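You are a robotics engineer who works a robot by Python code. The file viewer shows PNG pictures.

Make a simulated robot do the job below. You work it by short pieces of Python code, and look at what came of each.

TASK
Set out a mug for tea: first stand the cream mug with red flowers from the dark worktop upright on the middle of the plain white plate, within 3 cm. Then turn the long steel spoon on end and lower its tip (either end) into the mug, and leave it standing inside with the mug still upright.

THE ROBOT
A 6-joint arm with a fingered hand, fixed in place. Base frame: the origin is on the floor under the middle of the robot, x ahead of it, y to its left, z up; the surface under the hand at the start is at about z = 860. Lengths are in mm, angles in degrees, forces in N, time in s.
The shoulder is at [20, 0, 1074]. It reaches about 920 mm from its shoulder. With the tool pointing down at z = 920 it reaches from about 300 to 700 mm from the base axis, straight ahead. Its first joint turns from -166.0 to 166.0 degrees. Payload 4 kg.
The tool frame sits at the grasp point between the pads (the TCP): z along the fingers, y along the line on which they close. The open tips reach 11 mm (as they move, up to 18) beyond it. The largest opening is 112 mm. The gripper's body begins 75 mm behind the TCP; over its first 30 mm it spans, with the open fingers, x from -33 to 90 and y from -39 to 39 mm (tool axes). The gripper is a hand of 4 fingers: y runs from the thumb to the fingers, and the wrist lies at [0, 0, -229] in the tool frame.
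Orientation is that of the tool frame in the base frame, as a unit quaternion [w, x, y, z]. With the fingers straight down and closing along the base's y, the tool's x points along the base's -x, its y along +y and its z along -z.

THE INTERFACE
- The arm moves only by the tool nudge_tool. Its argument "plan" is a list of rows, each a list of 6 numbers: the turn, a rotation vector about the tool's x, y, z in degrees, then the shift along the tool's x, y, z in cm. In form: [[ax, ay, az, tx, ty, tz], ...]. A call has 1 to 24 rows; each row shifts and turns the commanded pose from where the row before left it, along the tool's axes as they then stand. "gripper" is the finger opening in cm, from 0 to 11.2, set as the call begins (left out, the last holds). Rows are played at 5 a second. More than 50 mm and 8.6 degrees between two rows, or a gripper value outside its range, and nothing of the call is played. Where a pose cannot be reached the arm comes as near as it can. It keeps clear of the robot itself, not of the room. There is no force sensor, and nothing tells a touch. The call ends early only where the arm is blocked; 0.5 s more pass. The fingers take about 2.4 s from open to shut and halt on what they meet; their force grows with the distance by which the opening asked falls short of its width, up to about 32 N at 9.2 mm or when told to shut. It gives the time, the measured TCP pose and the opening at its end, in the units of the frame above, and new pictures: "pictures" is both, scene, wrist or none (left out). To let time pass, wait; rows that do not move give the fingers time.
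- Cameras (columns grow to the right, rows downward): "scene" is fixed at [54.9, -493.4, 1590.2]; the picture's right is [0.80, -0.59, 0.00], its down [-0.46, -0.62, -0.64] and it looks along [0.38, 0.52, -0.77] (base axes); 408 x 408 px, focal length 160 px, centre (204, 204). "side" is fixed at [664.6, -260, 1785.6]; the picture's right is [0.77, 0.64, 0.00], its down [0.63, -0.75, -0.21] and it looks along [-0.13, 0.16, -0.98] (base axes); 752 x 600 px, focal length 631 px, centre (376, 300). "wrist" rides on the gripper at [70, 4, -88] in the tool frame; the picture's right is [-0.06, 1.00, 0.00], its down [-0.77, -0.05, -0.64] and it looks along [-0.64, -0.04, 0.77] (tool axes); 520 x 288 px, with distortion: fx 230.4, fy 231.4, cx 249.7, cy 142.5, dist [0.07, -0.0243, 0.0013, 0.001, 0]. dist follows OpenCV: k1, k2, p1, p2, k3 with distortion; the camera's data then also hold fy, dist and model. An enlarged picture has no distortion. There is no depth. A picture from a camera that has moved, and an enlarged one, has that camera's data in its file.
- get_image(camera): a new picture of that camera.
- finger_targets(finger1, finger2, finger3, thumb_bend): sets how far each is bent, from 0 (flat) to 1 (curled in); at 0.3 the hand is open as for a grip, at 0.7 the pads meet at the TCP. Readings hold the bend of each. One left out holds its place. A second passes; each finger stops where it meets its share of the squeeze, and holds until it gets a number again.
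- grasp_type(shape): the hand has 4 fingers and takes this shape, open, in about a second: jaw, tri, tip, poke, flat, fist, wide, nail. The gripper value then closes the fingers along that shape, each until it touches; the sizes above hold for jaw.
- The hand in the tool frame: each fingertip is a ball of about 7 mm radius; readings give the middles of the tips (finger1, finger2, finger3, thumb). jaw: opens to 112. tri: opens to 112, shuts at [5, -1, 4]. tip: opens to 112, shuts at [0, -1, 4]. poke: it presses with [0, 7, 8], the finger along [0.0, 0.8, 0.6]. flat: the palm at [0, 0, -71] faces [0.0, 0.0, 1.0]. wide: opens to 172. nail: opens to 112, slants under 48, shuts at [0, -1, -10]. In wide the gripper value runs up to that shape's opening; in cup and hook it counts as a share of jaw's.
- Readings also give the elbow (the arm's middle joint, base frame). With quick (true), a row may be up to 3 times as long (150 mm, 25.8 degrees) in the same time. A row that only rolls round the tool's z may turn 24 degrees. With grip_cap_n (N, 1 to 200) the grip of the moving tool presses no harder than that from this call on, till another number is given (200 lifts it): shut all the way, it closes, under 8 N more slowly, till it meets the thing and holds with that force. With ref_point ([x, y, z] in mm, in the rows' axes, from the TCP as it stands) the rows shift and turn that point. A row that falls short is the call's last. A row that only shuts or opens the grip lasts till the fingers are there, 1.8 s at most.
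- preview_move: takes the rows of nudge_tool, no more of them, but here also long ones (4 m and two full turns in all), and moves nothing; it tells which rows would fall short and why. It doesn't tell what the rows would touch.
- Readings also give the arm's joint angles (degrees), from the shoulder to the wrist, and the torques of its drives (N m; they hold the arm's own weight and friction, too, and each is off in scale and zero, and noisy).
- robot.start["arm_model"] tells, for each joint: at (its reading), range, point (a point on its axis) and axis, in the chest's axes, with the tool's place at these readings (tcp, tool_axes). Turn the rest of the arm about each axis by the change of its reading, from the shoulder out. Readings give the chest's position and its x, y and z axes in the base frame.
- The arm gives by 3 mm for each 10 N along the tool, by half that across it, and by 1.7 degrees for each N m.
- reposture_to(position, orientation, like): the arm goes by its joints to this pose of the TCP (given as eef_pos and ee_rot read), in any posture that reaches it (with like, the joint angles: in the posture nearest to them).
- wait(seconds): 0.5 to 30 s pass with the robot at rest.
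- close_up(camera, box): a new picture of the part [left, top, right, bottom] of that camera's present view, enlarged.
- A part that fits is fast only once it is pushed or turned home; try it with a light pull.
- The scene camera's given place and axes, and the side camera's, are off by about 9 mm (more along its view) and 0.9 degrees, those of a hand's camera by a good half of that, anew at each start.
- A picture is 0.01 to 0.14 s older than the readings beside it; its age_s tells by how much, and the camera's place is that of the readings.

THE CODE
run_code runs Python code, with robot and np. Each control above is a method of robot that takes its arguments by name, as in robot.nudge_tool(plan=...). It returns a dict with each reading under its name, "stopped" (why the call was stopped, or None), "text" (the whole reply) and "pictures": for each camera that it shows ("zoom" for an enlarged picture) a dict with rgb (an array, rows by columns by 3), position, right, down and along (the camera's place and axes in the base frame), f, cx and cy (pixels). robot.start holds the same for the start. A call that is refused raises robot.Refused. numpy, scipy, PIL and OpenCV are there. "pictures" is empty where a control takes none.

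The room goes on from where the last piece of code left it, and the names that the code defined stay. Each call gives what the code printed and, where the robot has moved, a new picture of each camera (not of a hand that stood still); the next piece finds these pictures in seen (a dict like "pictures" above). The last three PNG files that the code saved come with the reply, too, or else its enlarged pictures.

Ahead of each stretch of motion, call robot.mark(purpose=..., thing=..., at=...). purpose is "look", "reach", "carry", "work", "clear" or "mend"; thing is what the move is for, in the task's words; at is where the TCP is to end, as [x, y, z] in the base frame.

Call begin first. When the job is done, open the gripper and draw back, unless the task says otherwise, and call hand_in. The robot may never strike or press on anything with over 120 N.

Request:
begin()

```text
The code runs in /workdir/runs/start0.
time: 0.0
eef_pos: [459.1, 105.9, 1132.5]
ee_rot: [0.0, 0.0, 1.0, 0.0]
grip_width: 112.0
shape: jaw
bend: [0.3, 0.3, 0.3, 0.3]
fingertips: [[18.9, 63.0, 5.3], [-0.3, 62.5, 4.5], [-18.5, 62.1, 5.2], [-0.1, -64.2, 2.9]]
joint angles: [-13.6, 18.3, 0.0, 92.0, 0.0, 69.6, -76.4]
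joint torques: [-0.19, -15.5, 0.29, -5.42, -0.08, 0.07, 0.04]
elbow: [174.6, 35.8, 1432.5]
chest position: [-0.3, -0.6, 1072.6]
chest axes: [[1.0, 0.0, 0.0], [0.0, 1.0, 0.0], [0.0, 0.0, 1.0]]
at 0 s; pictures: scene, wrist, side
```

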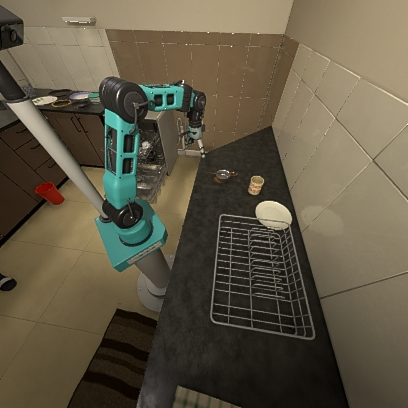

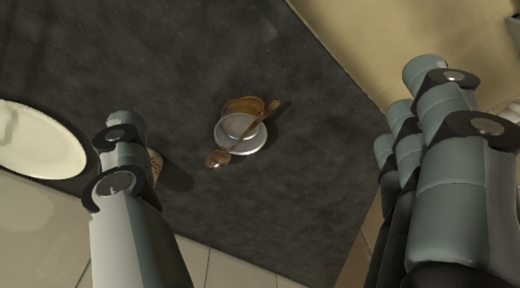

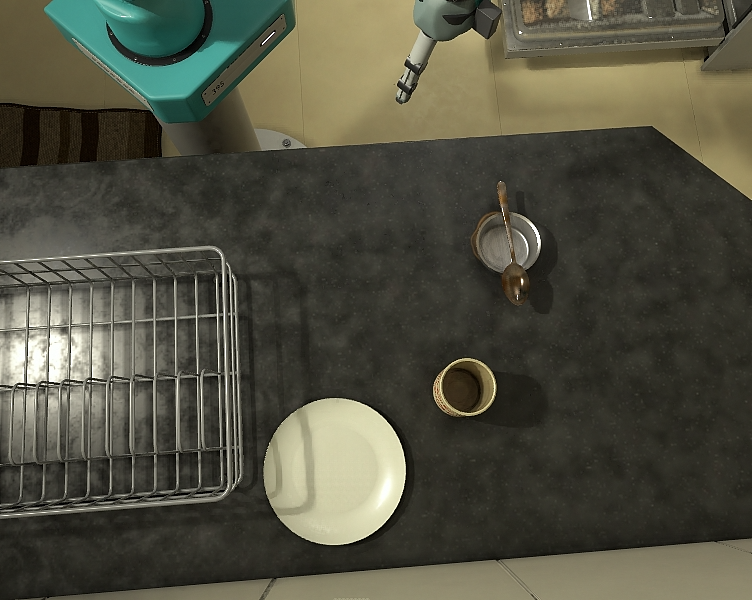

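```python
import numpy as np, json
from PIL import Image
s=robot.start
for k,v in s.items():
    if k!='pictures': print(k, v)
for k,v in s['pictures'].items():
    print(k,{a:(b if a!='rgb' else b.shape) for a,b in v.items()})
z1=robot.close_up(camera='side',box=[440,165,590,315])
z2=robot.close_up(camera='side',box=[405,330,525,450])
z3=robot.close_up(camera='scene',box=[200,150,300,250])
for z in (z1,z2,z3):
    print({a:(b if a!='rgb' else b.shape) for a,b in z['pictures']['zoom'].items()})
```

```text
stopped None
text time: 0.0
eef_pos: [459.1, 105.9, 1132.5]
ee_rot: [0.0, 0.0, 1.0, 0.0]
grip_width: 112.0
shape: jaw
bend: [0.3, 0.3, 0.3, 0.3]
fingertips: [[18.9, 63.0, 5.3], [-0.3, 62.5, 4.5], [-18.5, 62.1, 5.2], [-0.1, -64.2, 2.9]]
joint angles: [-13.6, 18.3, 0.0, 92.0, 0.0, 69.6, -76.4]
joint torques: [-0.19, -15.5, 0.29, -5.42, -0.08, 0.07, 0.04]
elbow: [174.6, 35.8, 1432.5]
chest position: [-0.3, -0.6, 1072.6]
chest axes: [[1.0, 0.0, 0.0], [0.0, 1.0, 0.0], [0.0, 0.0, 1.0]]
time 0.0
eef_pos [459.1, 105.9, 1132.5]
ee_rot [0.0, 0.0, 1.0, 0.0]
grip_width 112.0
shape jaw
bend [0.3, 0.3, 0.3, 0.3]
fingertips [[18.9, 63.0, 5.3], [-0.3, 62.5, 4.5], [-18.5, 62.1, 5.2], [-0.1, -64.2, 2.9]]
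joint angles [-13.6, 18.3, 0.0, 92.0, 0.0, 69.6, -76.4]
joint torques [-0.19, -15.5, 0.29, -5.42, -0.08, 0.07, 0.04]
elbow [174.6, 35.8, 1432.5]
chest position [-0.3, -0.6, 1072.6]
chest axes [[1.0, 0.0, 0.0], [0.0, 1.0, 0.0], [0.0, 0.0, 1.0]]
arm_model {'at': [-13.57, 18.33, 0.0, 92.03, -0.01, 69.63, -76.43], 'range': [[-164.0, 164.0], [-84.0, 118.0], [0.0, 0.0], [2.0, 147.0], [-84.0, 84.0], [-115.0, 115.0], [-172.0, 172.0]], 'point': [[20.0, 0.0, -164.7], [20.0, 0.0, 0.0], [55.6, 8.6, 110.6], [173.2, 37.0, 357.0], [389.8, 89.2, 314.1], [460.6, 106.3, 287.1], [460.6, 106.3, 217.1]], 'axis': [[0.0, 0.0, -1.0], [-0.2346, 0.9721, 0.0], [0.0, 0.0, 0.0], [-0.2346, 0.9721, 0.0], [-0.3382, -0.0816, -0.9375], [-0.2347, 0.9721, 0.0], [0.0001, 0.0, -1.0]], 'slides': [False, False, False, False, False, False, False], 'tcp': [460.6, 106.3, 58.3], 'tool_axes': [[-1.0, -0.0001, -0.0001], [-0.0001, 1.0, 0.0], [0.0001, 0.0, -1.0]]}
scene {'position': array([  54.9, -493.4, 1590.2]), 'right': array([ 0.8038, -0.5948,  0.    ]), 'down': array([-0.456 , -0.6162, -0.6422]), 'along': array([ 0.382 ,  0.5162, -0.7666]), 'f': 159.6, 'cx': 204.0, 'cy': 204.0, 'age_s': 0.016, 'rgb': (408, 408, 3)}
wrist {'position': array([ 390.8,  111.2, 1221. ]), 'right': array([ 0.0637,  0.998 , -0.0019]), 'down': array([ 0.7648, -0.0476,  0.6426]), 'along': array([ 0.6412, -0.0425, -0.7662]), 'f': 230.4, 'cx': 249.7, 'cy': 142.5, 'fy': 231.4, 'dist': array([ 0.07  , -0.0243,  0.0013,  0.001 ,  0.    ]), 'model': 'radial', 'age_s': 0.048, 'rgb': (288, 520, 3)}
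side {'position': array([ 664.6, -260. , 1785.6]), 'right': array([0.7679, 0.6406, 0.    ]), 'down': array([ 0.6269, -0.7514, -0.2058]), 'along': array([-0.1319,  0.1581, -0.9786]), 'f': 631.4, 'cx': 376.0, 'cy': 300.0, 'age_s': 0.04, 'rgb': (600, 752, 3)}
{'position': array([ 664.6, -260. , 1785.6]), 'right': array([0.7679, 0.6406, 0.    ]), 'down': array([ 0.6269, -0.7514, -0.2058]), 'along': array([-0.1319,  0.1581, -0.9786]), 'f': 2525.7, 'cx': -180.0, 'cy': 540.0, 'age_s': 0.04, 'rgb': (600, 752, 3)}
{'position': array([ 664.6, -260. , 1785.6]), 'right': array([0.7679, 0.6406, 0.    ]), 'down': array([ 0.6269, -0.7514, -0.2058]), 'along': array([-0.1319,  0.1581, -0.9786]), 'f': 3157.2, 'cx': -69.0, 'cy': -150.0, 'age_s': 0.04, 'rgb': (600, 752, 3)}
{'position': array([  54.9, -493.4, 1590.2]), 'right': array([ 0.8038, -0.5948,  0.    ]), 'down': array([-0.456 , -0.6162, -0.6422]), 'along': array([ 0.382 ,  0.5162, -0.7666]), 'f': 651.2, 'cx': 16.3, 'cy': 220.3, 'age_s': 0.016, 'rgb': (408, 408, 3)}
at 0 s; pictures: 002_zoom.png, 003_zoom.png, 004_zoom.png
```

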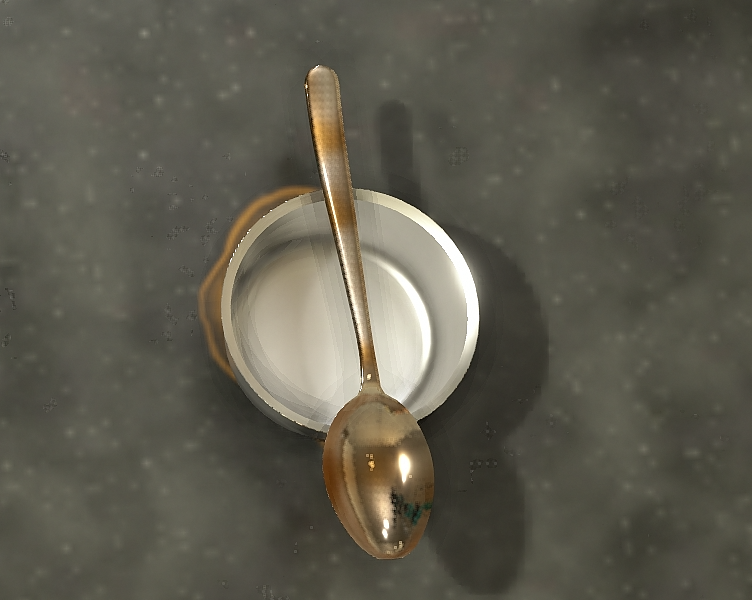

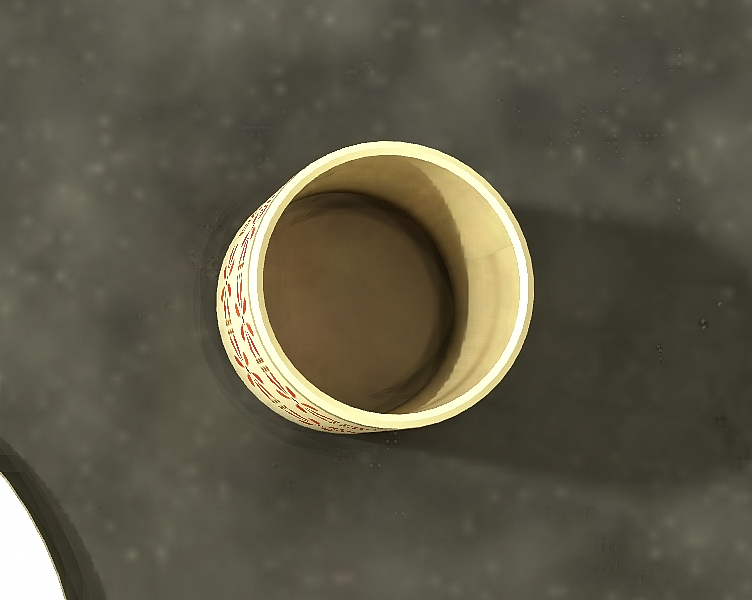

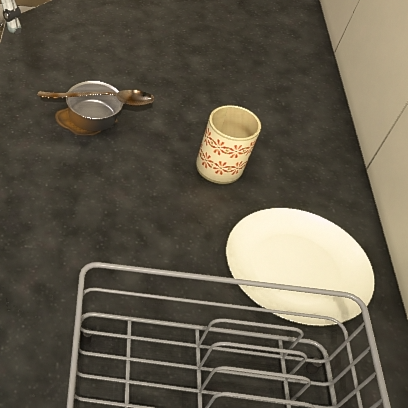

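```python
Z={}
Z['side_spoon']=z1['pictures']['zoom'];Z['side_mug']=z2['pictures']['zoom'];Z['scene_all']=z3['pictures']['zoom']
Z['scene_spoon']=robot.close_up(camera='scene',box=[200,150,250,200])['pictures']['zoom']
Z['scene_mug']=robot.close_up(camera='scene',box=[230,160,280,210])['pictures']['zoom']
Z['wrist_spoon']=robot.close_up(camera='wrist',box=[160,85,320,175])['pictures']['zoom']
for k,v in Z.items(): print(k,{a:(b if a!='rgb' else b.shape) for a,b in v.items()})
def up(k,s=2):
    im=Image.fromarray(Z[k]['rgb']); im=im.resize((im.width*s,im.height*s),Image.LANCZOS); im.save(k+'.png')
for k in ['scene_spoon','scene_mug','wrist_spoon']: up(k)
```

```text
side_spoon {'position': array([ 664.6, -260. , 1785.6]), 'right': array([0.7679, 0.6406, 0.    ]), 'down': array([ 0.6269, -0.7514, -0.2058]), 'along': array([-0.1319,  0.1581, -0.9786]), 'f': 2525.7, 'cx': -180.0, 'cy': 540.0, 'age_s': 0.04, 'rgb': (600, 752, 3)}
side_mug {'position': array([ 664.6, -260. , 1785.6]), 'right': array([0.7679, 0.6406, 0.    ]), 'down': array([ 0.6269, -0.7514, -0.2058]), 'along': array([-0.1319,  0.1581, -0.9786]), 'f': 3157.2, 'cx': -69.0, 'cy': -150.0, 'age_s': 0.04, 'rgb': (600, 752, 3)}
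scene_all {'position': array([  54.9, -493.4, 1590.2]), 'right': array([ 0.8038, -0.5948,  0.    ]), 'down': array([-0.456 , -0.6162, -0.6422]), 'along': array([ 0.382 ,  0.5162, -0.7666]), 'f': 651.2, 'cx': 16.3, 'cy': 220.3, 'age_s': 0.016, 'rgb': (408, 408, 3)}
scene_spoon {'position': array([  54.9, -493.4, 1590.2]), 'right': array([ 0.8038, -0.5948,  0.    ]), 'down': array([-0.456 , -0.6162, -0.6422]), 'along': array([ 0.382 ,  0.5162, -0.7666]), 'f': 1302.3, 'cx': 32.6, 'cy': 440.6, 'age_s': 0.016, 'rgb': (408, 408, 3)}
scene_mug {'position': array([  54.9, -493.4, 1590.2]), 'right': array([ 0.8038, -0.5948,  0.    ]), 'down': array([-0.456 , -0.6162, -0.6422]), 'along': array([ 0.382 ,  0.5162, -0.7666]), 'f': 1302.3, 'cx': -212.2, 'cy': 359.0, 'age_s': 0.016, 'rgb': (408, 408, 3)}
wrist_spoon {'position': array([ 390.8,  111.2, 1221. ]), 'right': array([ 0.0637,  0.998 , -0.0019]), 'down': array([ 0.7648, -0.0476,  0.6426]), 'along': array([ 0.6412, -0.0425, -0.7662]), 'f': 745.1, 'cx': 290.9, 'cy': 184.3, 'age_s': 0.048, 'rgb': (289, 520, 3)}
at 0 s; pictures: scene_spoon.png, scene_mug.png, wrist_spoon.png
```

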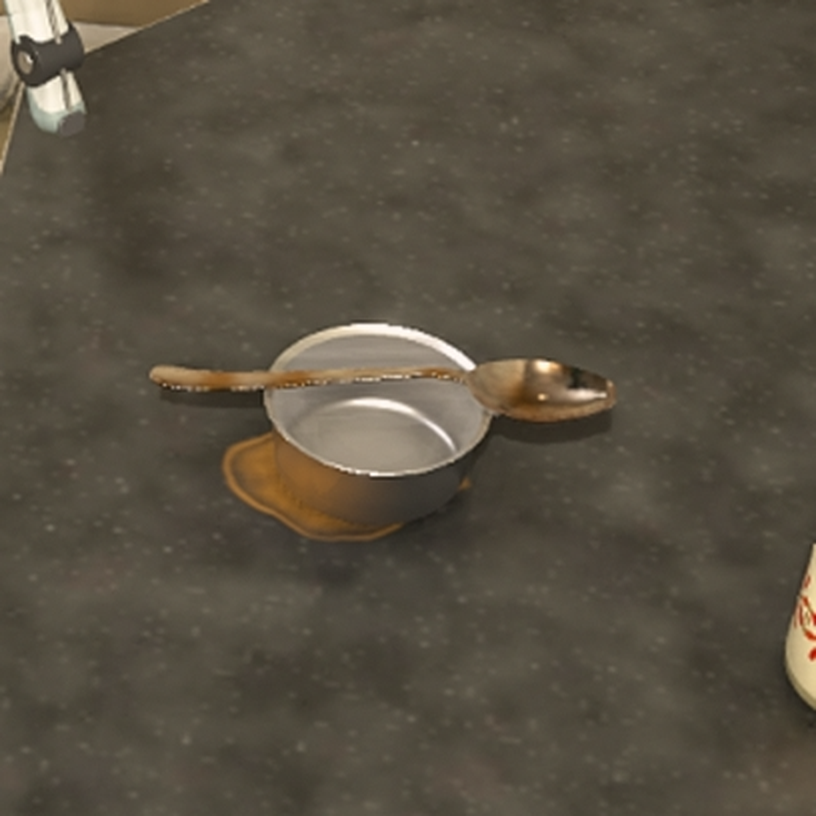

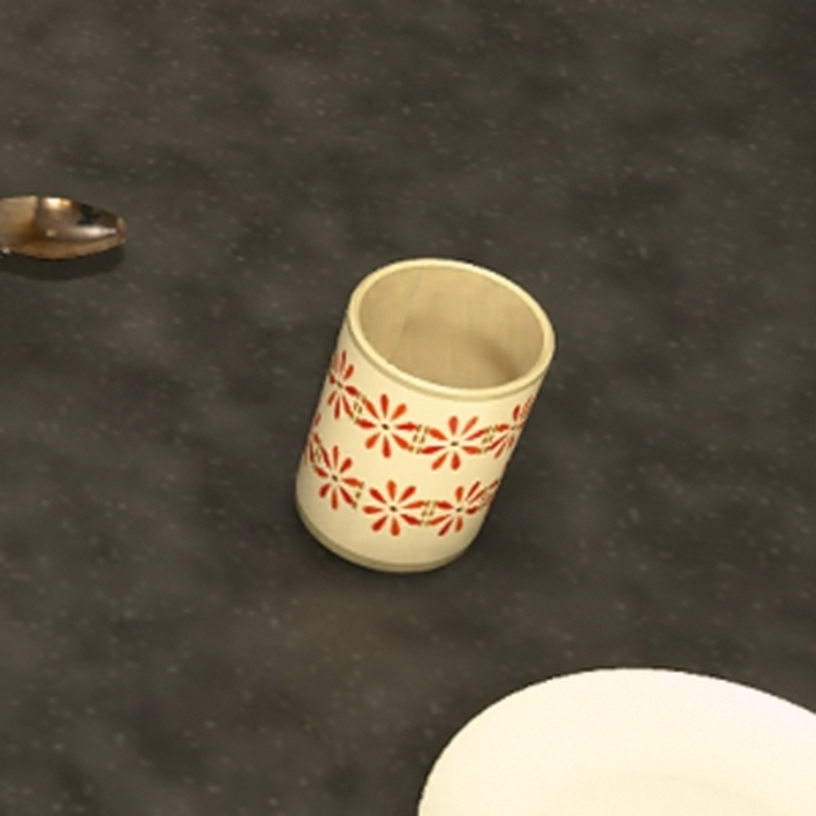

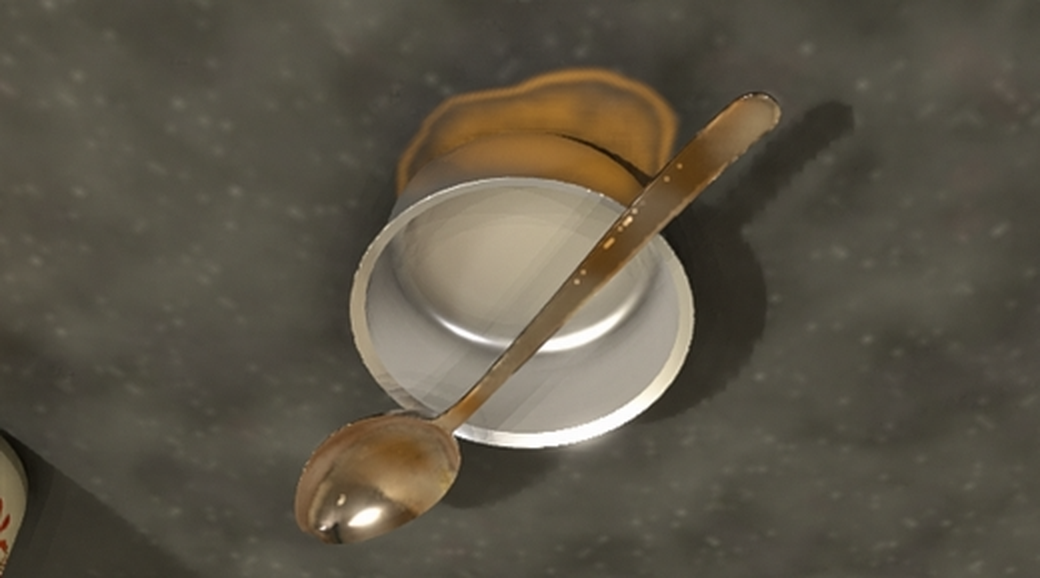

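```python
import cv2
from scipy.spatial.transform import Rotation as Rot
from scipy.optimize import least_squares
def ray(c,u,v):
    if 'dist' in c and c['dist'] is not None:
        K=np.array([[c['f'],0,c['cx']],[0,c.get('fy',c['f']),c['cy']],[0,0,1]])
        x,y=cv2.undistortPoints(np.array([[[u,v]]],float),K,np.array(c['dist'],float))[0,0]
    else:
        x=(u-c['cx'])/c['f'];y=(v-c['cy'])/c.get('fy',c['f'])
    d=x*np.array(c['right'])+y*np.array(c['down'])+np.array(c['along'])
    return np.array(c['position'],float),d/np.linalg.norm(d)
def proj(c,P):
    P=np.atleast_2d(P)-np.array(c['position'])
    x=P@c['right'];y=P@c['down'];z=P@c['along']
    x=x/z;y=y/z
    if 'dist' in c and c['dist'] is not None:
        k1,k2,p1,p2,k3=c['dist'];r2=x*x+y*y;g=1+k1*r2+k2*r2*r2+k3*r2**3
        x,y=x*g+2*p1*x*y+p2*(r2+2*x*x),y*g+p1*(r2+2*y*y)+2*p2*x*y
    return np.c_[c['cx']+c['f']*x,c['cy']+c.get('fy',c['f'])*y]
def atz(c,u,v,z):
    o,d=ray(c,u,v);return o+d*(z-o[2])/d[2]
def tri(rs):
    A=np.zeros((3,3));b=np.zeros(3)
    for o,d in rs:
        M=np.eye(3)-np.outer(d,d);A+=M;b+=M@o
    P=np.linalg.solve(A,b)
    return P,[round(float(np.linalg.norm(np.cross(P-o,d))),1) for o,d in rs]
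np.set_printoptions(precision=1,suppress=True)
pts={'handle_end':((319,66),(149/2,374/2),(773/2,97/2)),
'tip':((390,558),(618/2,396/2),(315/2,540/2)),
'neck':((370,385),(467/2,376/2),(447/2,420/2)),
'bowlc':((350,313),(378/2,399/2),(522/2,311/2))}
for k,(a,b,c) in pts.items():
    rs=[ray(Z['side_spoon'],*a),ray(Z['scene_spoon'],*b),ray(Z['wrist_spoon'],*c)]
    print(k,tri(rs),tri(rs[:2]),tri([rs[0],rs[2]]),tri(rs[1:]))
print('mug rim',tri([ray(Z['side_mug'],392,285),ray(Z['scene_mug'],452/2,328/2)]))
Z['side_plate']=robot.close_up(camera='side',box=[235,390,435,550])['pictures']['zoom']
Z['scene_plate']=robot.close_up(camera='scene',box=[245,185,305,245])['pictures']['zoom']
Z['wrist_plate']=robot.close_up(camera='wrist',box=[0,90,200,200])['pictures']['zoom']
for k in ['side_plate']: up(k,1)
for k in ['scene_plate','wrist_plate']: up(k,2)
```

```text
handle_end (array([570.5, 141.9, 918.1]), [9.0, 8.0, 4.6]) (array([571.1, 137.4, 924.8]), [7.8, 7.8]) (array([573.6, 143. , 901.5]), [2.6, 2.6]) (array([563. , 141.9, 928.9]), [3.2, 3.2])
tip (array([702.5,  11.5, 926.5]), [10.7, 10.2, 4.8]) (array([700.3,   6.2, 937.2]), [9.4, 9.4]) (array([707.3,   7.8, 913.2]), [3.5, 3.5]) (array([695.5,  16.1, 933.6]), [4.6, 4.6])
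neck (array([659.5,  55.2, 927.8]), [9.6, 9.9, 6.3]) (array([658.2,  48.6, 940. ]), [8.1, 8.1]) (array([663.1,  53.3, 912.5]), [2.8, 2.8]) (array([653.5,  58.6, 934.8]), [6.0, 6.0])
bowlc (array([636.2,  77.7, 912.5]), [10.2, 10.4, 6.5]) (array([636.1,  72. , 923.3]), [9.0, 9.0]) (array([640.5,  76.2, 894.7]), [2.2, 2.2]) (array([627.6,  80. , 922.7]), [5.6, 5.6])
mug rim (array([ 713.6, -132. ,  980.3]), [10.4, 10.4])
at 0 s; pictures: side_plate.png, scene_plate.png, wrist_plate.png
```

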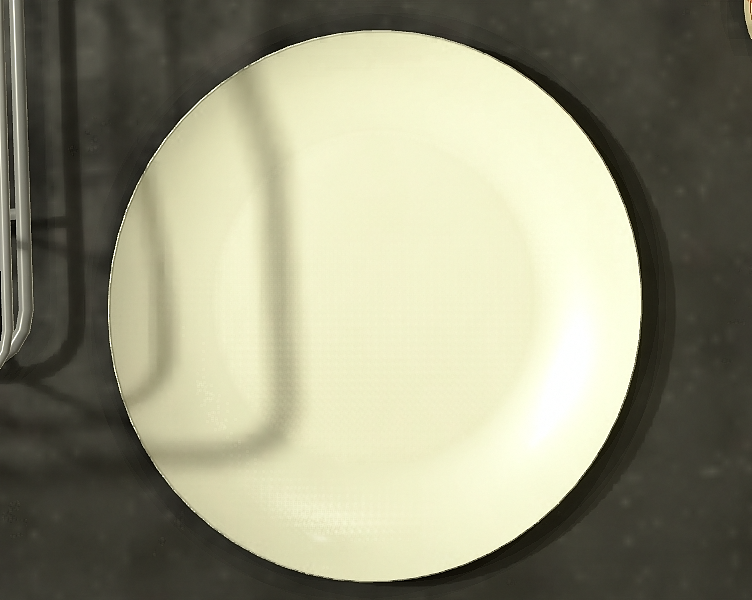

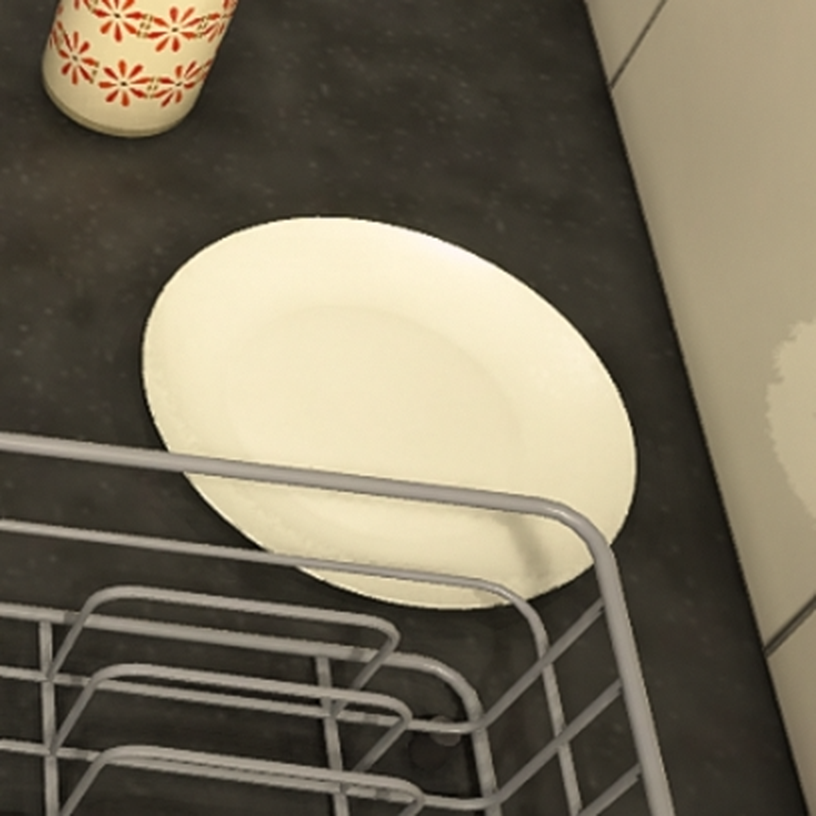

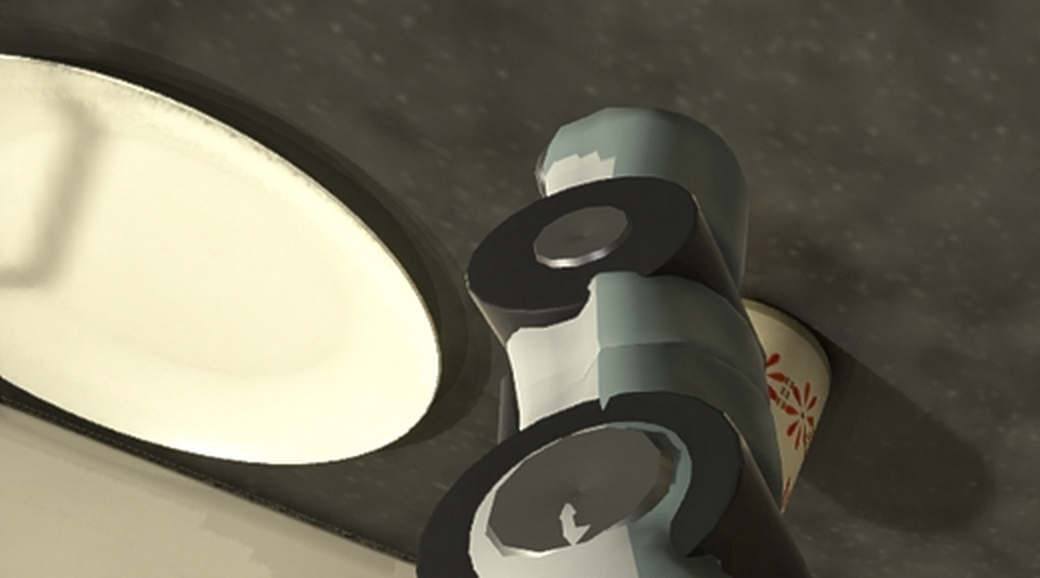

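```python
Z['side_hand']=robot.close_up(camera='side',box=[370,0,510,112])['pictures']['zoom']
Z['scene_hand']=robot.close_up(camera='scene',box=[165,105,225,165])['pictures']['zoom']
def Rq(q): return Rot.from_quat([q[1],q[2],q[3],q[0]]).as_matrix()
def tips(r):
    return np.array(r['eef_pos'])+np.array(r['fingertips'])@Rq(r['ee_rot']).T
def draw(c,P,name,s=2,rad=None,col=(255,0,0)):
    im=np.array(Image.fromarray(c['rgb']).resize((c['rgb'].shape[1]*s,c['rgb'].shape[0]*s),Image.LANCZOS))
    for p,uv in zip(np.atleast_2d(P),proj(c,P)):
        r=1 if rad is None else int(rad*c['f']*s/((p-c['position'])@c['along']))
        cv2.circle(im,(int(round(uv[0]*s)),int(round(uv[1]*s))),r,col,1)
    Image.fromarray(im).save(name+'.png')
T=tips(s);print(T)
for k in ['side_hand','scene_hand']:
    print(proj(Z[k],T)); draw(Z[k],T,k,s=2 if k!='side_hand' else 1,rad=7)
W0=s['pictures']['wrist']
print(proj(W0,T)); draw(W0,T,'w0',s=3,rad=7)
```

```text
[[ 440.2  168.9 1127.2]
 [ 459.4  168.4 1128. ]
 [ 477.6  168.  1127.3]
 [ 459.2   41.7 1129.6]]
[[500.3 113.7]
 [568.5 163. ]
 [632.8 213.9]
 [200.8 566.7]]
[[156.9 304.8]
 [177.8 296.2]
 [197.3 289.8]
 [274.5 370.9]]
[[392.2  83.4]
 [378.2 121.6]
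 [366.7 149.1]
 [119.6 136.3]]
at 0 s; pictures: side_hand.png, scene_hand.png, w0.png
```

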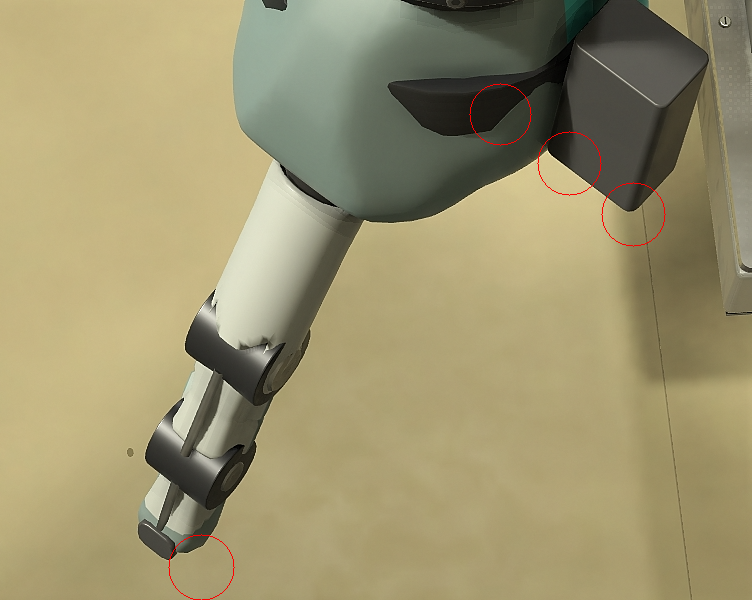

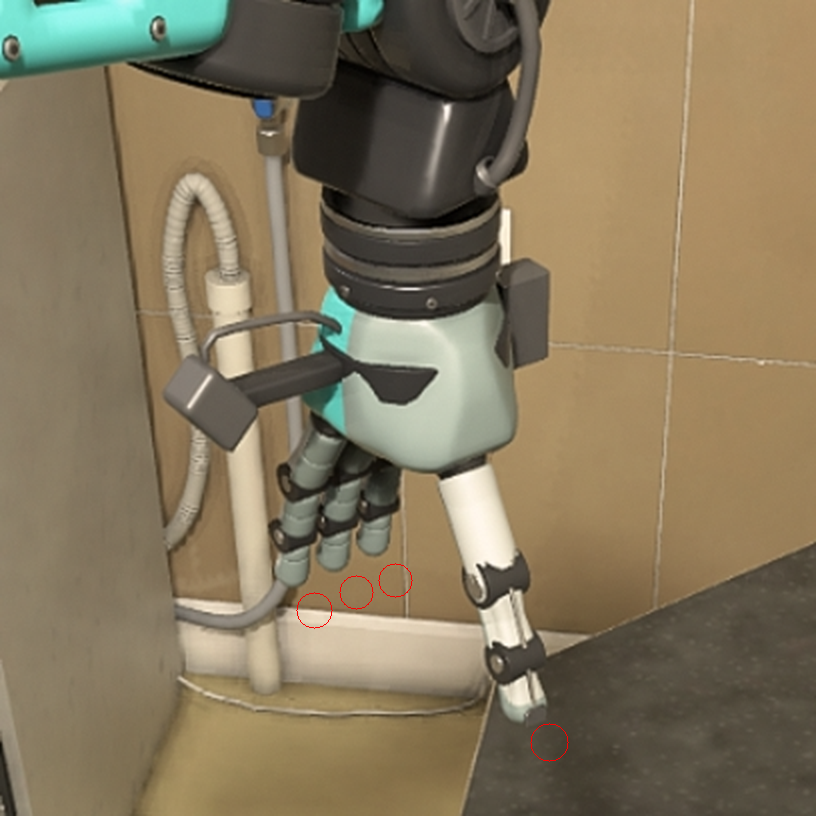

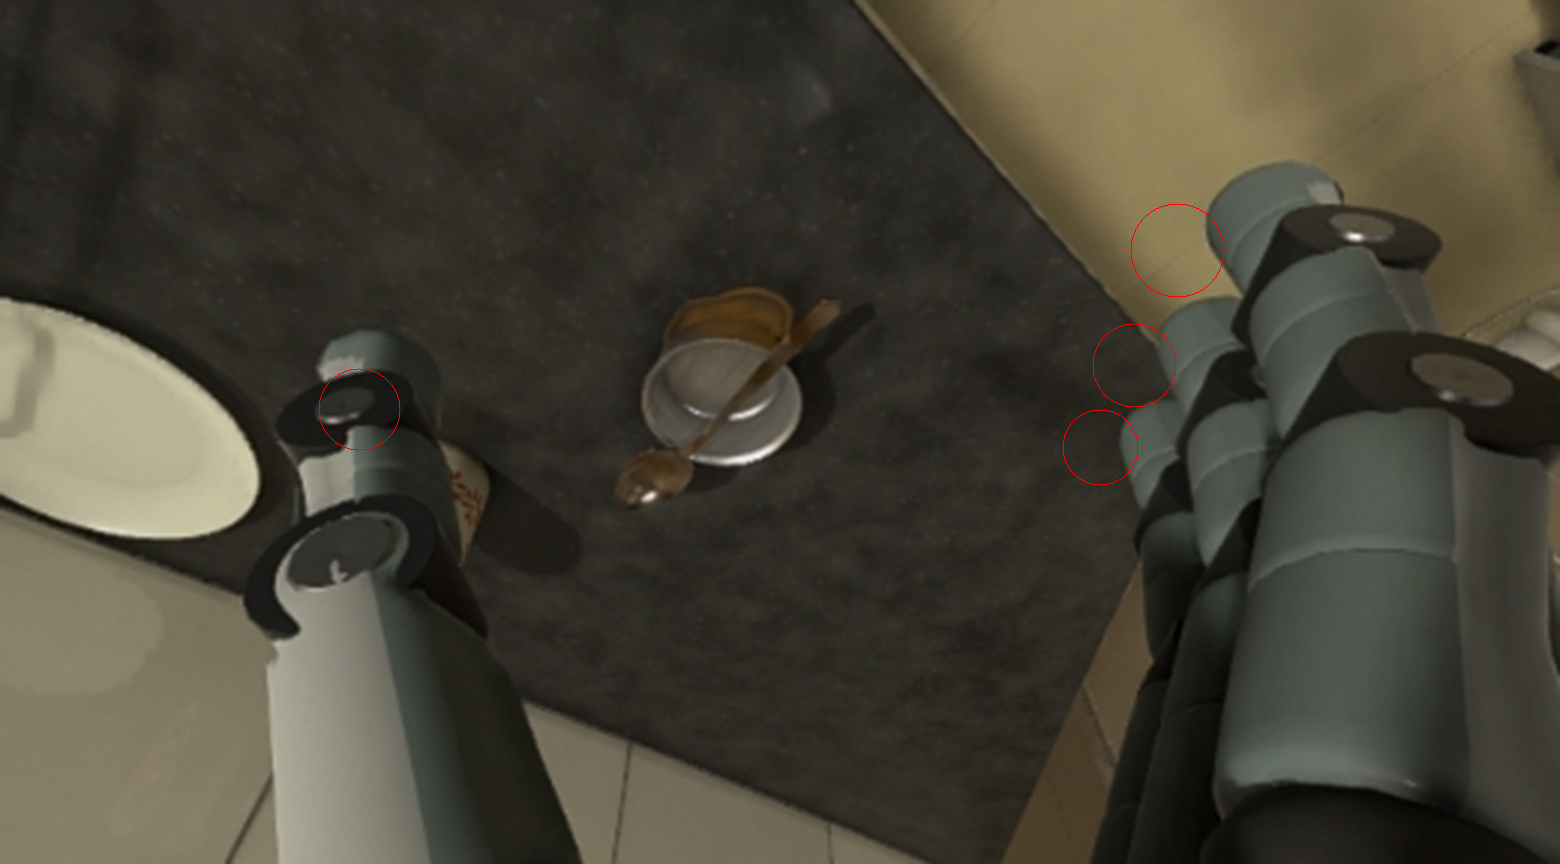

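```python
def zoom(cam,box): return robot.close_up(camera=cam,box=[int(b) for b in box])['pictures']['zoom']
def rect(c,x0,x1,y0,y1,z=860,res=0.5):
    xs=np.arange(x0,x1,res);ys=np.arange(y0,y1,res)
    X,Y=np.meshgrid(xs,ys)
    uv=proj(c,np.c_[X.ravel(),Y.ravel(),np.full(X.size,z)]).astype(np.float32)-0.5
    mx=uv[:,0].reshape(X.shape);my=uv[:,1].reshape(X.shape)
    im=cv2.remap(c['rgb'],mx,my,cv2.INTER_LINEAR)
    ok=(mx>=0)&(my>=0)&(mx<c['rgb'].shape[1]-1)&(my<c['rgb'].shape[0]-1)
    return im,ok
def mosaic(cs,*a,**k):
    out=None
    for c in cs:
        im,ok=rect(c,*a,**k)
        if out is None: out=np.zeros_like(im);O=np.zeros_like(ok)
        out[ok]=im[ok];O|=ok
    return out,O
side_t=[zoom('side',[x,y,x+250,y+200]) for x in (0,250,500) for y in (120,320)]+[zoom('side',[x,400,x+250,600]) for x in (250,500)]
scene_t=[zoom('scene',[x,y,x+70,y+70]) for x in (170,235) for y in (120,185)]
wrist_t=[zoom('wrist',[x,y,x+174,y+96]) for x in (0,173,346) for y in (0,96,192)]
box=(300,1100,-450,400)
M={k:mosaic(v,*box,res=1) for k,v in dict(side=side_t,scene=scene_t,wrist=wrist_t).items()}
for k in M: Image.fromarray(M[k][0]).save('m_'+k+'.png')
```

```text
at 0 s; pictures: m_side.png, m_scene.png, m_wrist.png
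```

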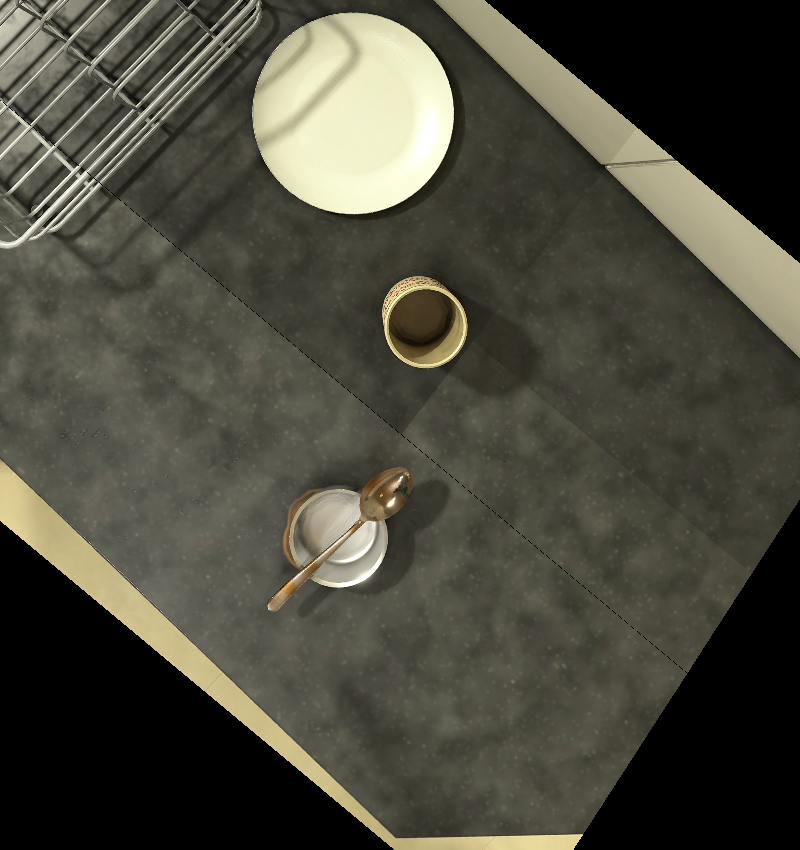

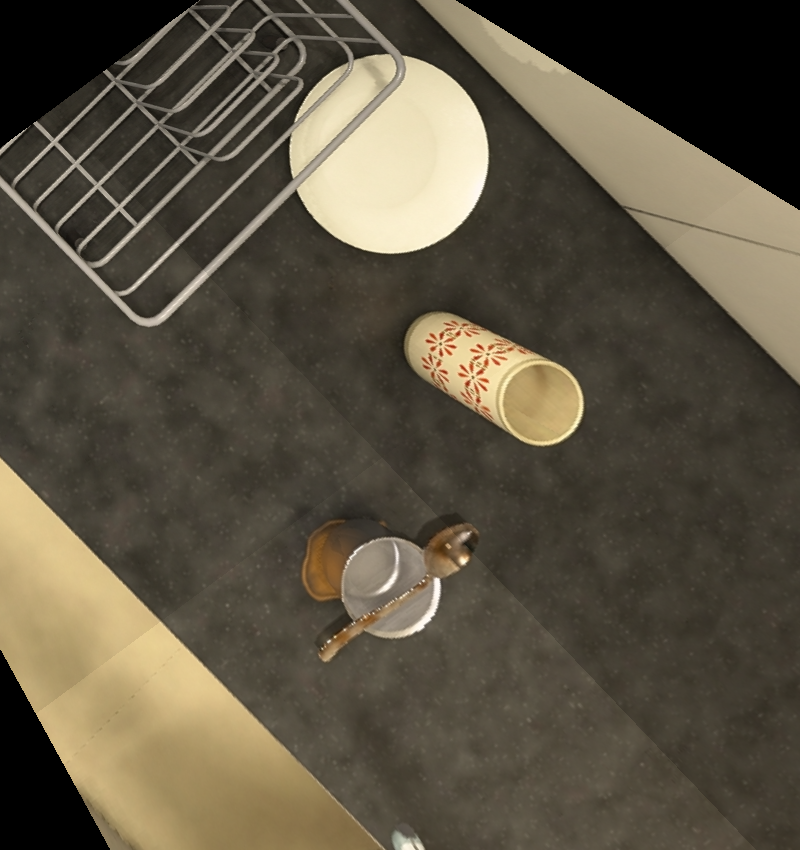

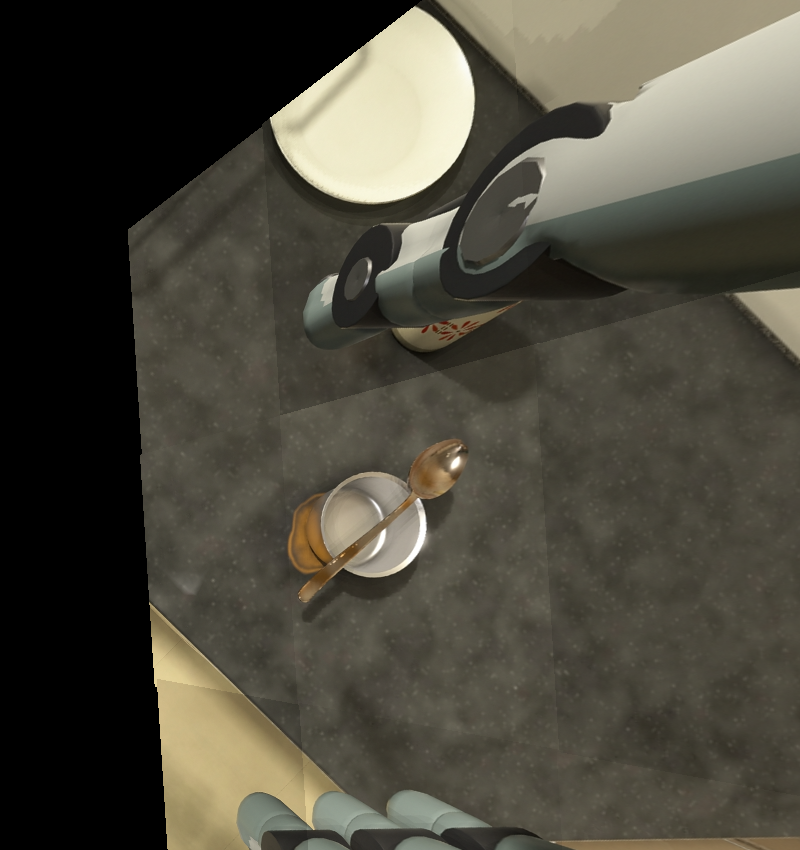

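```python
def bp(im):
    g=np.log(im.astype(np.float32).mean(2)+10)
    return cv2.GaussianBlur(g,(0,0),1.2)-cv2.GaussianBlur(g,(0,0),10)
def darkmask(im,ok):
    f=im.astype(float);g=f.mean(2)
    m=ok&(g<125)&(np.abs(f[...,0]-f[...,2])<28)
    return m
def match(A,B,box,res=1,w=24,sr=45,step=30,th=0.6):
    a=bp(A[0]);b=bp(B[0]);ma=darkmask(*A);mb=darkmask(*B)
    a=np.clip(a,-.15,.15);b=np.clip(b,-.15,.15)
    out=[];H,Wd=a.shape
    for y in range(w+5,H-w-5,step):
        for x in range(w+5,Wd-w-5,step):
            if ma[y-w-4:y+w+5,x-w-4:x+w+5].mean()<0.995: continue
            y0=max(0,y-w-sr);x0=max(0,x-w-sr)
            S=b[y0:y+w+sr+1,x0:x+w+sr+1]
            r=cv2.matchTemplate(S,a[y-w:y+w+1,x-w:x+w+1],cv2.TM_CCOEFF_NORMED)
            _,mv,_,(j,i)=cv2.minMaxLoc(r)
            if mv<th or i in(0,r.shape[0]-1) or j in (0,r.shape[1]-1): continue
            dx=0.5*(r[i,j-1]-r[i,j+1])/(r[i,j-1]-2*r[i,j]+r[i,j+1]);dy=0.5*(r[i-1,j]-r[i+1,j])/(r[i-1,j]-2*r[i,j]+r[i+1,j])
            xb=x0+j+w;yb=y0+i+w
            if mb[yb-w:yb+w+1,xb-w:xb+w+1].mean()<0.99: continue
            out.append([box[0]+x*res,box[2]+y*res,box[0]+(xb+dx)*res,box[2]+(yb+dy)*res,mv])
    return np.array(out)
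m_sw=match(M['side'],M['wrist'],box);m_sc=match(M['side'],M['scene'],box)
for m in (m_sw,m_sc):
    print(len(m)); print(np.c_[m[:,:2],m[:,2:4]-m[:,:2],m[:,4]*10][::max(1,len(m)//25)])
```

```text
174
[[ 509.  -241.     6.5    4.9    9. ]
 [ 569.  -181.     6.2    5.1    6.7]
 [ 899.  -121.     2.2    7.8    7.4]
 [ 539.   -91.     5.5    4.5    8.7]
 [ 989.   -91.     1.6    8.1    9.7]
 [ 779.   -61.     3.3    6.4    9.1]
 [ 959.   -61.     1.7    7.9    9.7]
 [ 539.   -31.     5.5    4.1    8.5]
 [ 899.   -31.     2.3    6.7    8.3]
 [ 479.    -1.     5.8    3.7    8.6]
 [ 809.    -1.     3.3    6.3    9.7]
 [ 989.    -1.     1.6    7.8    9.7]
 [ 809.    29.     3.2    6.2    9.2]
 [ 989.    29.     1.3    8.     9.1]
 [ 839.    59.     3.5    6.2    7.9]
 [1019.    59.     1.1    8.3    9.2]
 [ 869.    89.     2.3    6.6    8.4]
 [ 539.   119.     5.3    3.6    7.6]
 [ 989.   119.     1.3    7.7    9.6]
 [ 839.   149.     2.3    6.5    8.8]
 [ 689.   179.     3.6    5.2    9.8]
 [ 869.   179.     2.4    6.6    8.7]
 [ 719.   209.     3.4    5.3    9.8]
 [ 899.   209.     2.1    6.8    9.8]
 [ 719.   239.     3.3    5.3    9.8]
 [ 899.   239.     1.9    6.7    9.8]
 [ 749.   269.     2.9    5.2    9.5]
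 [ 659.   299.     3.2    5.3    9.5]
 [ 839.   299.     2.6    6.1    7.6]]
219
[[ 809.  -301.    18.7   37.6    9.4]
 [ 569.  -211.    22.5   30.9    8.6]
 [ 569.  -181.    22.3   30.8    9.1]
 [ 899.  -181.    16.5   38.4    9.6]
 [ 929.  -151.    16.    38.9    9.7]
 [ 509.  -121.    22.5   28.8    9.4]
 [ 389.   -91.    24.3   25.8    8.9]
 [ 929.   -91.    16.    38.9    9.7]
 [ 419.   -61.    23.3   26.4    9.3]
 [ 929.   -61.    16.    38.9    9.6]
 [ 419.   -31.    23.1   26.3    9.4]
 [ 899.   -31.    16.3   37.8    8.3]
 [ 419.    -1.    22.5   26.2    9.3]
 [ 779.    -1.    17.3   35.3    9.6]
 [1019.    -1.    15.4   41.3    9.6]
 [ 809.    29.    17.1   35.9    9.4]
 [1049.    29.    15.3   42.4    9.6]
 [ 899.    59.    16.2   38.6    9.7]
 [ 509.    89.    20.    29.     6.8]
 [1019.    89.    15.5   42.1    7.7]
 [ 509.   149.    18.9   29.1    7.7]
 [ 749.   179.    17.    36.     8.3]
 [ 659.   209.    17.    33.4    9.4]
 [ 929.   209.    15.2   40.9    6.4]
 [ 809.   239.    16.    38.5    9.1]
 [ 749.   269.    15.8   37.6    9.4]
 [ 719.   299.    16.5   36.7    8.6]
 [ 809.   329.    15.5   40.3    9.4]]
at 0 s; pictures: none, as the robot has not moved
```

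```python
def corr(c,p):
    A=np.c_[c['right'],c['down'],c['along']]
    A=Rot.from_matrix(A).as_matrix()
    B=A@Rot.from_rotvec(np.radians(p[3:6])).as_matrix()
    d=dict(c);d['position']=np.array(c['position'])+A@p[:3];d['right'],d['down'],d['along']=B.T
    return d
def planemap(c0,c1,xy,z0,z1):
    # pixel that c0 (nominal) maps to xy on z0 -> point on z1 by c1
    A0=np.c_[c0['right'],c0['down'],c0['along']];A1=np.c_[c1['right'],c1['down'],c1['along']]
    d=(np.c_[xy,np.full(len(xy),z0)]-c0['position'])@A0@A1.T
    return (c1['position']+d*((z1-c1['position'][2])/d[:,2])[:,None])[:,:2]
C0={k:s['pictures'][k] for k in ('side','scene','wrist')}
pairs=[('side',C0['side'],'wrist',C0['wrist'],m_sw),('side',C0['side'],'scene',C0['scene'],m_sc)]
known=[('side',Z['side_hand'],T[3],(178,522),1.5),
('scene',Z['scene_hand'],T[3],(521/2,702/2),1.5),('scene',Z['scene_hand'],T[0],(292/2,569/2),1.5),('scene',Z['scene_hand'],T[1],(334/2,555/2),1.5),('scene',Z['scene_hand'],T[2],(373/2,540/2),1.5),
('wrist',W0,T[0],(1275/3,222/3),2),('wrist',W0,T[1],(1213/3,350/3),2),('wrist',W0,T[2],(1168/3,445/3),2),('wrist',W0,T[3],(378/3,385/3),2)]
multi=[]
def unpack(x): return dict(side=x[0:6],scene=x[6:12],wrist=x[12:18]),860+x[18]
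def resid(x,verbose=False):
    P,zt=unpack(x);r=[]
    for k,sp,sa in (('side',7,.7),('scene',7,.7),('wrist',4,.45)):
        r+=list(P[k][:3]/np.array([sp,sp,sp*1.5]))+list(P[k][3:]/sa)
    r.append(x[18]/4)
    for ka,ca,kb,cb,m in pairs:
        e=planemap(ca,corr(ca,P[ka]),m[:,:2],860,zt)-planemap(cb,corr(cb,P[kb]),m[:,2:4],860,zt)
        if verbose: print(ka,kb,'med err',np.median(np.abs(e),0).round(2).tolist())
        r+=list((e/0.6).ravel())
    for k,c,X,uv,sg in known:
        o,d=ray(corr(c,P[k]),*uv);e=np.cross(X-o,d)
        if verbose: print(k,(o+d*((X-o)@d)-X))
        r+=list(e/sg)
    for obs,sg in multi:
        rs=[ray(corr(c,P[k]),*uv) for k,c,uv in obs];X,er=tri(rs)
        if verbose: print('multi',X,er)
        for o,d in rs: r+=list(np.cross(X-o,d)/sg)
    return np.array(r)
for k in ('handle_end','neck'):
    a,b,c=pts[k];multi.append(([('side',Z['side_spoon'],a),('scene',Z['scene_spoon'],b),('wrist',Z['wrist_spoon'],c)],1.5))
sol=least_squares(resid,np.zeros(19),loss='soft_l1',f_scale=1.5)
resid(sol.x,True);CP,zt=unpack(sol.x);print({k:v.round(2).tolist() for k,v in CP.items()},zt)
def cc(name): return corr(Z[name],CP[name.split('_')[0]])
for k,(a,b,c) in pts.items():
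    rs=[ray(cc('side_spoon'),*a),ray(cc('scene_spoon'),*b),ray(cc('wrist_spoon'),*c)]
    print(k,tri(rs))
print('mug rim',tri([ray(cc('side_mug'),392,285),ray(cc('scene_mug'),452/2,328/2)]))
print('plate',tri([ray(cc('side_plate'),375,305),ray(cc('scene_plate'),389/2,412/2)]))
```

```text
side wrist med err [0.12, 0.12]
side scene med err [0.13, 0.12]
side [-0.6  0.8  0.6]
scene [-2.4  2.7  1. ]
scene [ 0.7 -0.3  0.1]
scene [ 0.1 -0.7 -0.9]
scene [ 0.1 -0.2 -0.2]
wrist [ 0.5 -0.7 -0.3]
wrist [ 0.6 -1.  -0.3]
wrist [ 1.1 -0.8  0.4]
wrist [-0.3  0.5 -0.6]
multi [575.9 137.1 909.5] [0.2, 0.2, 0.1]
multi [662.7  51.5 922.6] [0.9, 1.9, 1.2]
{'side': [3.57, -5.98, 37.33, -0.22, 0.54, -0.91], 'scene': [-4.77, -0.9, 12.31, -0.71, 0.84, -0.01], 'wrist': [-8.36, 1.65, 9.25, -0.33, 0.41, -0.45]} 872.3123139417503
handle_end (array([575.9, 137.1, 909.5]), [0.2, 0.2, 0.1])
tip (array([704.7,   8.9, 922.3]), [0.6, 0.8, 0.8])
neck (array([662.7,  51.5, 922.6]), [0.9, 1.9, 1.2])
bowlc (array([640.2,  73.6, 906.4]), [0.5, 1.3, 1.6])
mug rim (array([ 718.8, -127. ,  964.1]), [0.2, 0.2])
plate (array([ 660.3, -317.2,  881.8]), [0.7, 0.7])
at 0 s; pictures: none, as the robot has not moved
```

```python
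def cam(c,name): return corr(c,CP[name])
sd=cam(C0['side'],'side');sc=cam(C0['scene'],'scene')
print('rack corner near front',tri([ray(sd,220,250),ray(cc('scene_all'),88,267)]))
print('rack corner near wall',tri([ray(sd,227,494),ray(cc('scene_plate'),578/2,523/2)]))
for uv in [(0,600),(275,578),(500,559),(752,537)]: print('wall',atz(sd,*uv,zt))
print('mug dia',np.linalg.norm(atz(cc('side_mug'),250,285,964)-atz(cc('side_mug'),534,285,964)),np.linalg.norm(atz(cc('side_mug'),263,285,964)-atz(cc('side_mug'),520,285,964)))
print('plate dia',np.linalg.norm(atz(cc('side_plate'),108,305,882)-atz(cc('side_plate'),642,305,882)))

def Rtool(az,tilt,roll=0):
    # tool down, x toward the robot at az; tilted outward by tilt; rolled about its z
    R0=np.array([[-1,0,0],[0,1,0],[0,0,-1.]])
    return Rot.from_euler('z',az,degrees=True).as_matrix()@Rot.from_euler('y',-tilt,degrees=True).as_matrix()@R0@Rot.from_euler('z',roll,degrees=True).as_matrix()
def rows_of(poses,p,R):
    rows=[]
    for p1,R1 in poses:
        rows.append([*np.degrees(Rot.from_matrix(R.T@R1).as_rotvec()),*(R.T@(p1-p)/10)]);p,R=p1,R1
    return [[float(a) for a in r] for r in rows]
from scipy.spatial.transform import Slerp,RotationSpline
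from scipy.interpolate import CubicSpline,PchipInterpolator
def path(keys,vmax=42,amax=7.5,n=None,ease=True):
    P=np.array([k[0] for k in keys],float);Rs=Rot.from_matrix([k[1] for k in keys])
    seg=[max(np.linalg.norm(P[i+1]-P[i])/vmax,np.degrees((Rs[i].inv()*Rs[i+1]).magnitude())/amax,1e-3) for i in range(len(P)-1)]
    t=np.r_[0,np.cumsum(seg)]
    fp=PchipInterpolator(t,P) if len(P)>2 else (lambda u:P[0]+np.outer(u/t[-1],P[1]-P[0]))
    fr=Slerp(t,Rs)
    u=np.linspace(0,t[-1],600);pp=fp(u);rr=fr(u)
    ds=np.maximum(np.linalg.norm(np.diff(pp,axis=0),axis=1)/vmax,np.degrees((rr[:-1].inv()*rr[1:]).magnitude())/amax)
    S=np.r_[0,np.cumsum(ds)]
    N=n or max(2,int(np.ceil(S[-1]+(2 if ease else 0))))
    w=np.ones(N)
    if ease and N>=5: w[0]=w[-1]=.33;w[1]=w[-2]=.7
    elif ease and N>=3: w[0]=w[-1]=.5
    uu=np.clip(np.interp(np.cumsum(w)/w.sum()*S[-1],S,u),0,t[-1])
    return list(zip(fp(uu),fr(uu).as_matrix()))
cmd=[np.array(s['eef_pos'],float),Rq(s['ee_rot'])]
last=s
def show(r):
    R=Rq(r['ee_rot'])
    print('t',r['time'],'pos',r['eef_pos'],'stopped',r['stopped'],'w',r['grip_width'],'err',(np.array(r['eef_pos'])-cmd[0]).round(1),np.degrees(Rot.from_matrix(R@cmd[1].T).as_rotvec()).round(1))
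    print(' joints',r['joint angles'],'tq',r['joint torques']);print(' tips',r['fingertips'],r['bend'])
def go(poses,**kw):
    global last
    rows=rows_of(poses,*cmd)
    r=robot.nudge_tool(plan=rows,**kw);cmd[0],cmd[1]=np.array(poses[-1][0]),poses[-1][1];last=r;show(r);return r
def prev(poses,start=None):
    r=robot.preview_move(plan=rows_of(poses,*(start or cmd)));print(r['text']);return r
Rm=Rtool(-12,22);print(Rm.round(2).tolist())
mug=np.array([719,-127,960.])
pre=mug+[0,0,-25]-Rm[:,2]*110
pp=path([tuple(cmd),(pre,Rm)]);print(pre,len(pp))
prev(pp+[(mug+[0,0,-30],Rm),(np.array([660,-317,985.]),Rtool(-26,22))]);
```

```text
rack corner near front (array([ 375.7, -201.8,  990.2]), [1.1, 1.1])
rack corner near wall (array([ 582.1, -407.7,  988.2]), [0.4, 0.4])
wall [ 439.5 -716.7  872.3]
wall [ 689.8 -468.3  872.3]
wall [ 898.3 -259.8  872.3]
wall [1136.2  -20.6  872.3]
mug dia 70.48976606243262 63.78801953917553
plate dia 189.07310784966543
[[-0.91, 0.21, 0.37], [0.19, 0.98, -0.08], [-0.37, 0.0, -0.93]]
[ 678.7 -118.4 1037. ] 10
every row is in reach
fingertips at the last pose, as now bent (base frame): [[674.0, -254.0, 973.0], [690.0, -262.0, 981.0], [706.0, -269.0, 988.0], [634.0, -375.0, 982.0]]
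at 0 s; pictures: scene, wrist, side
```

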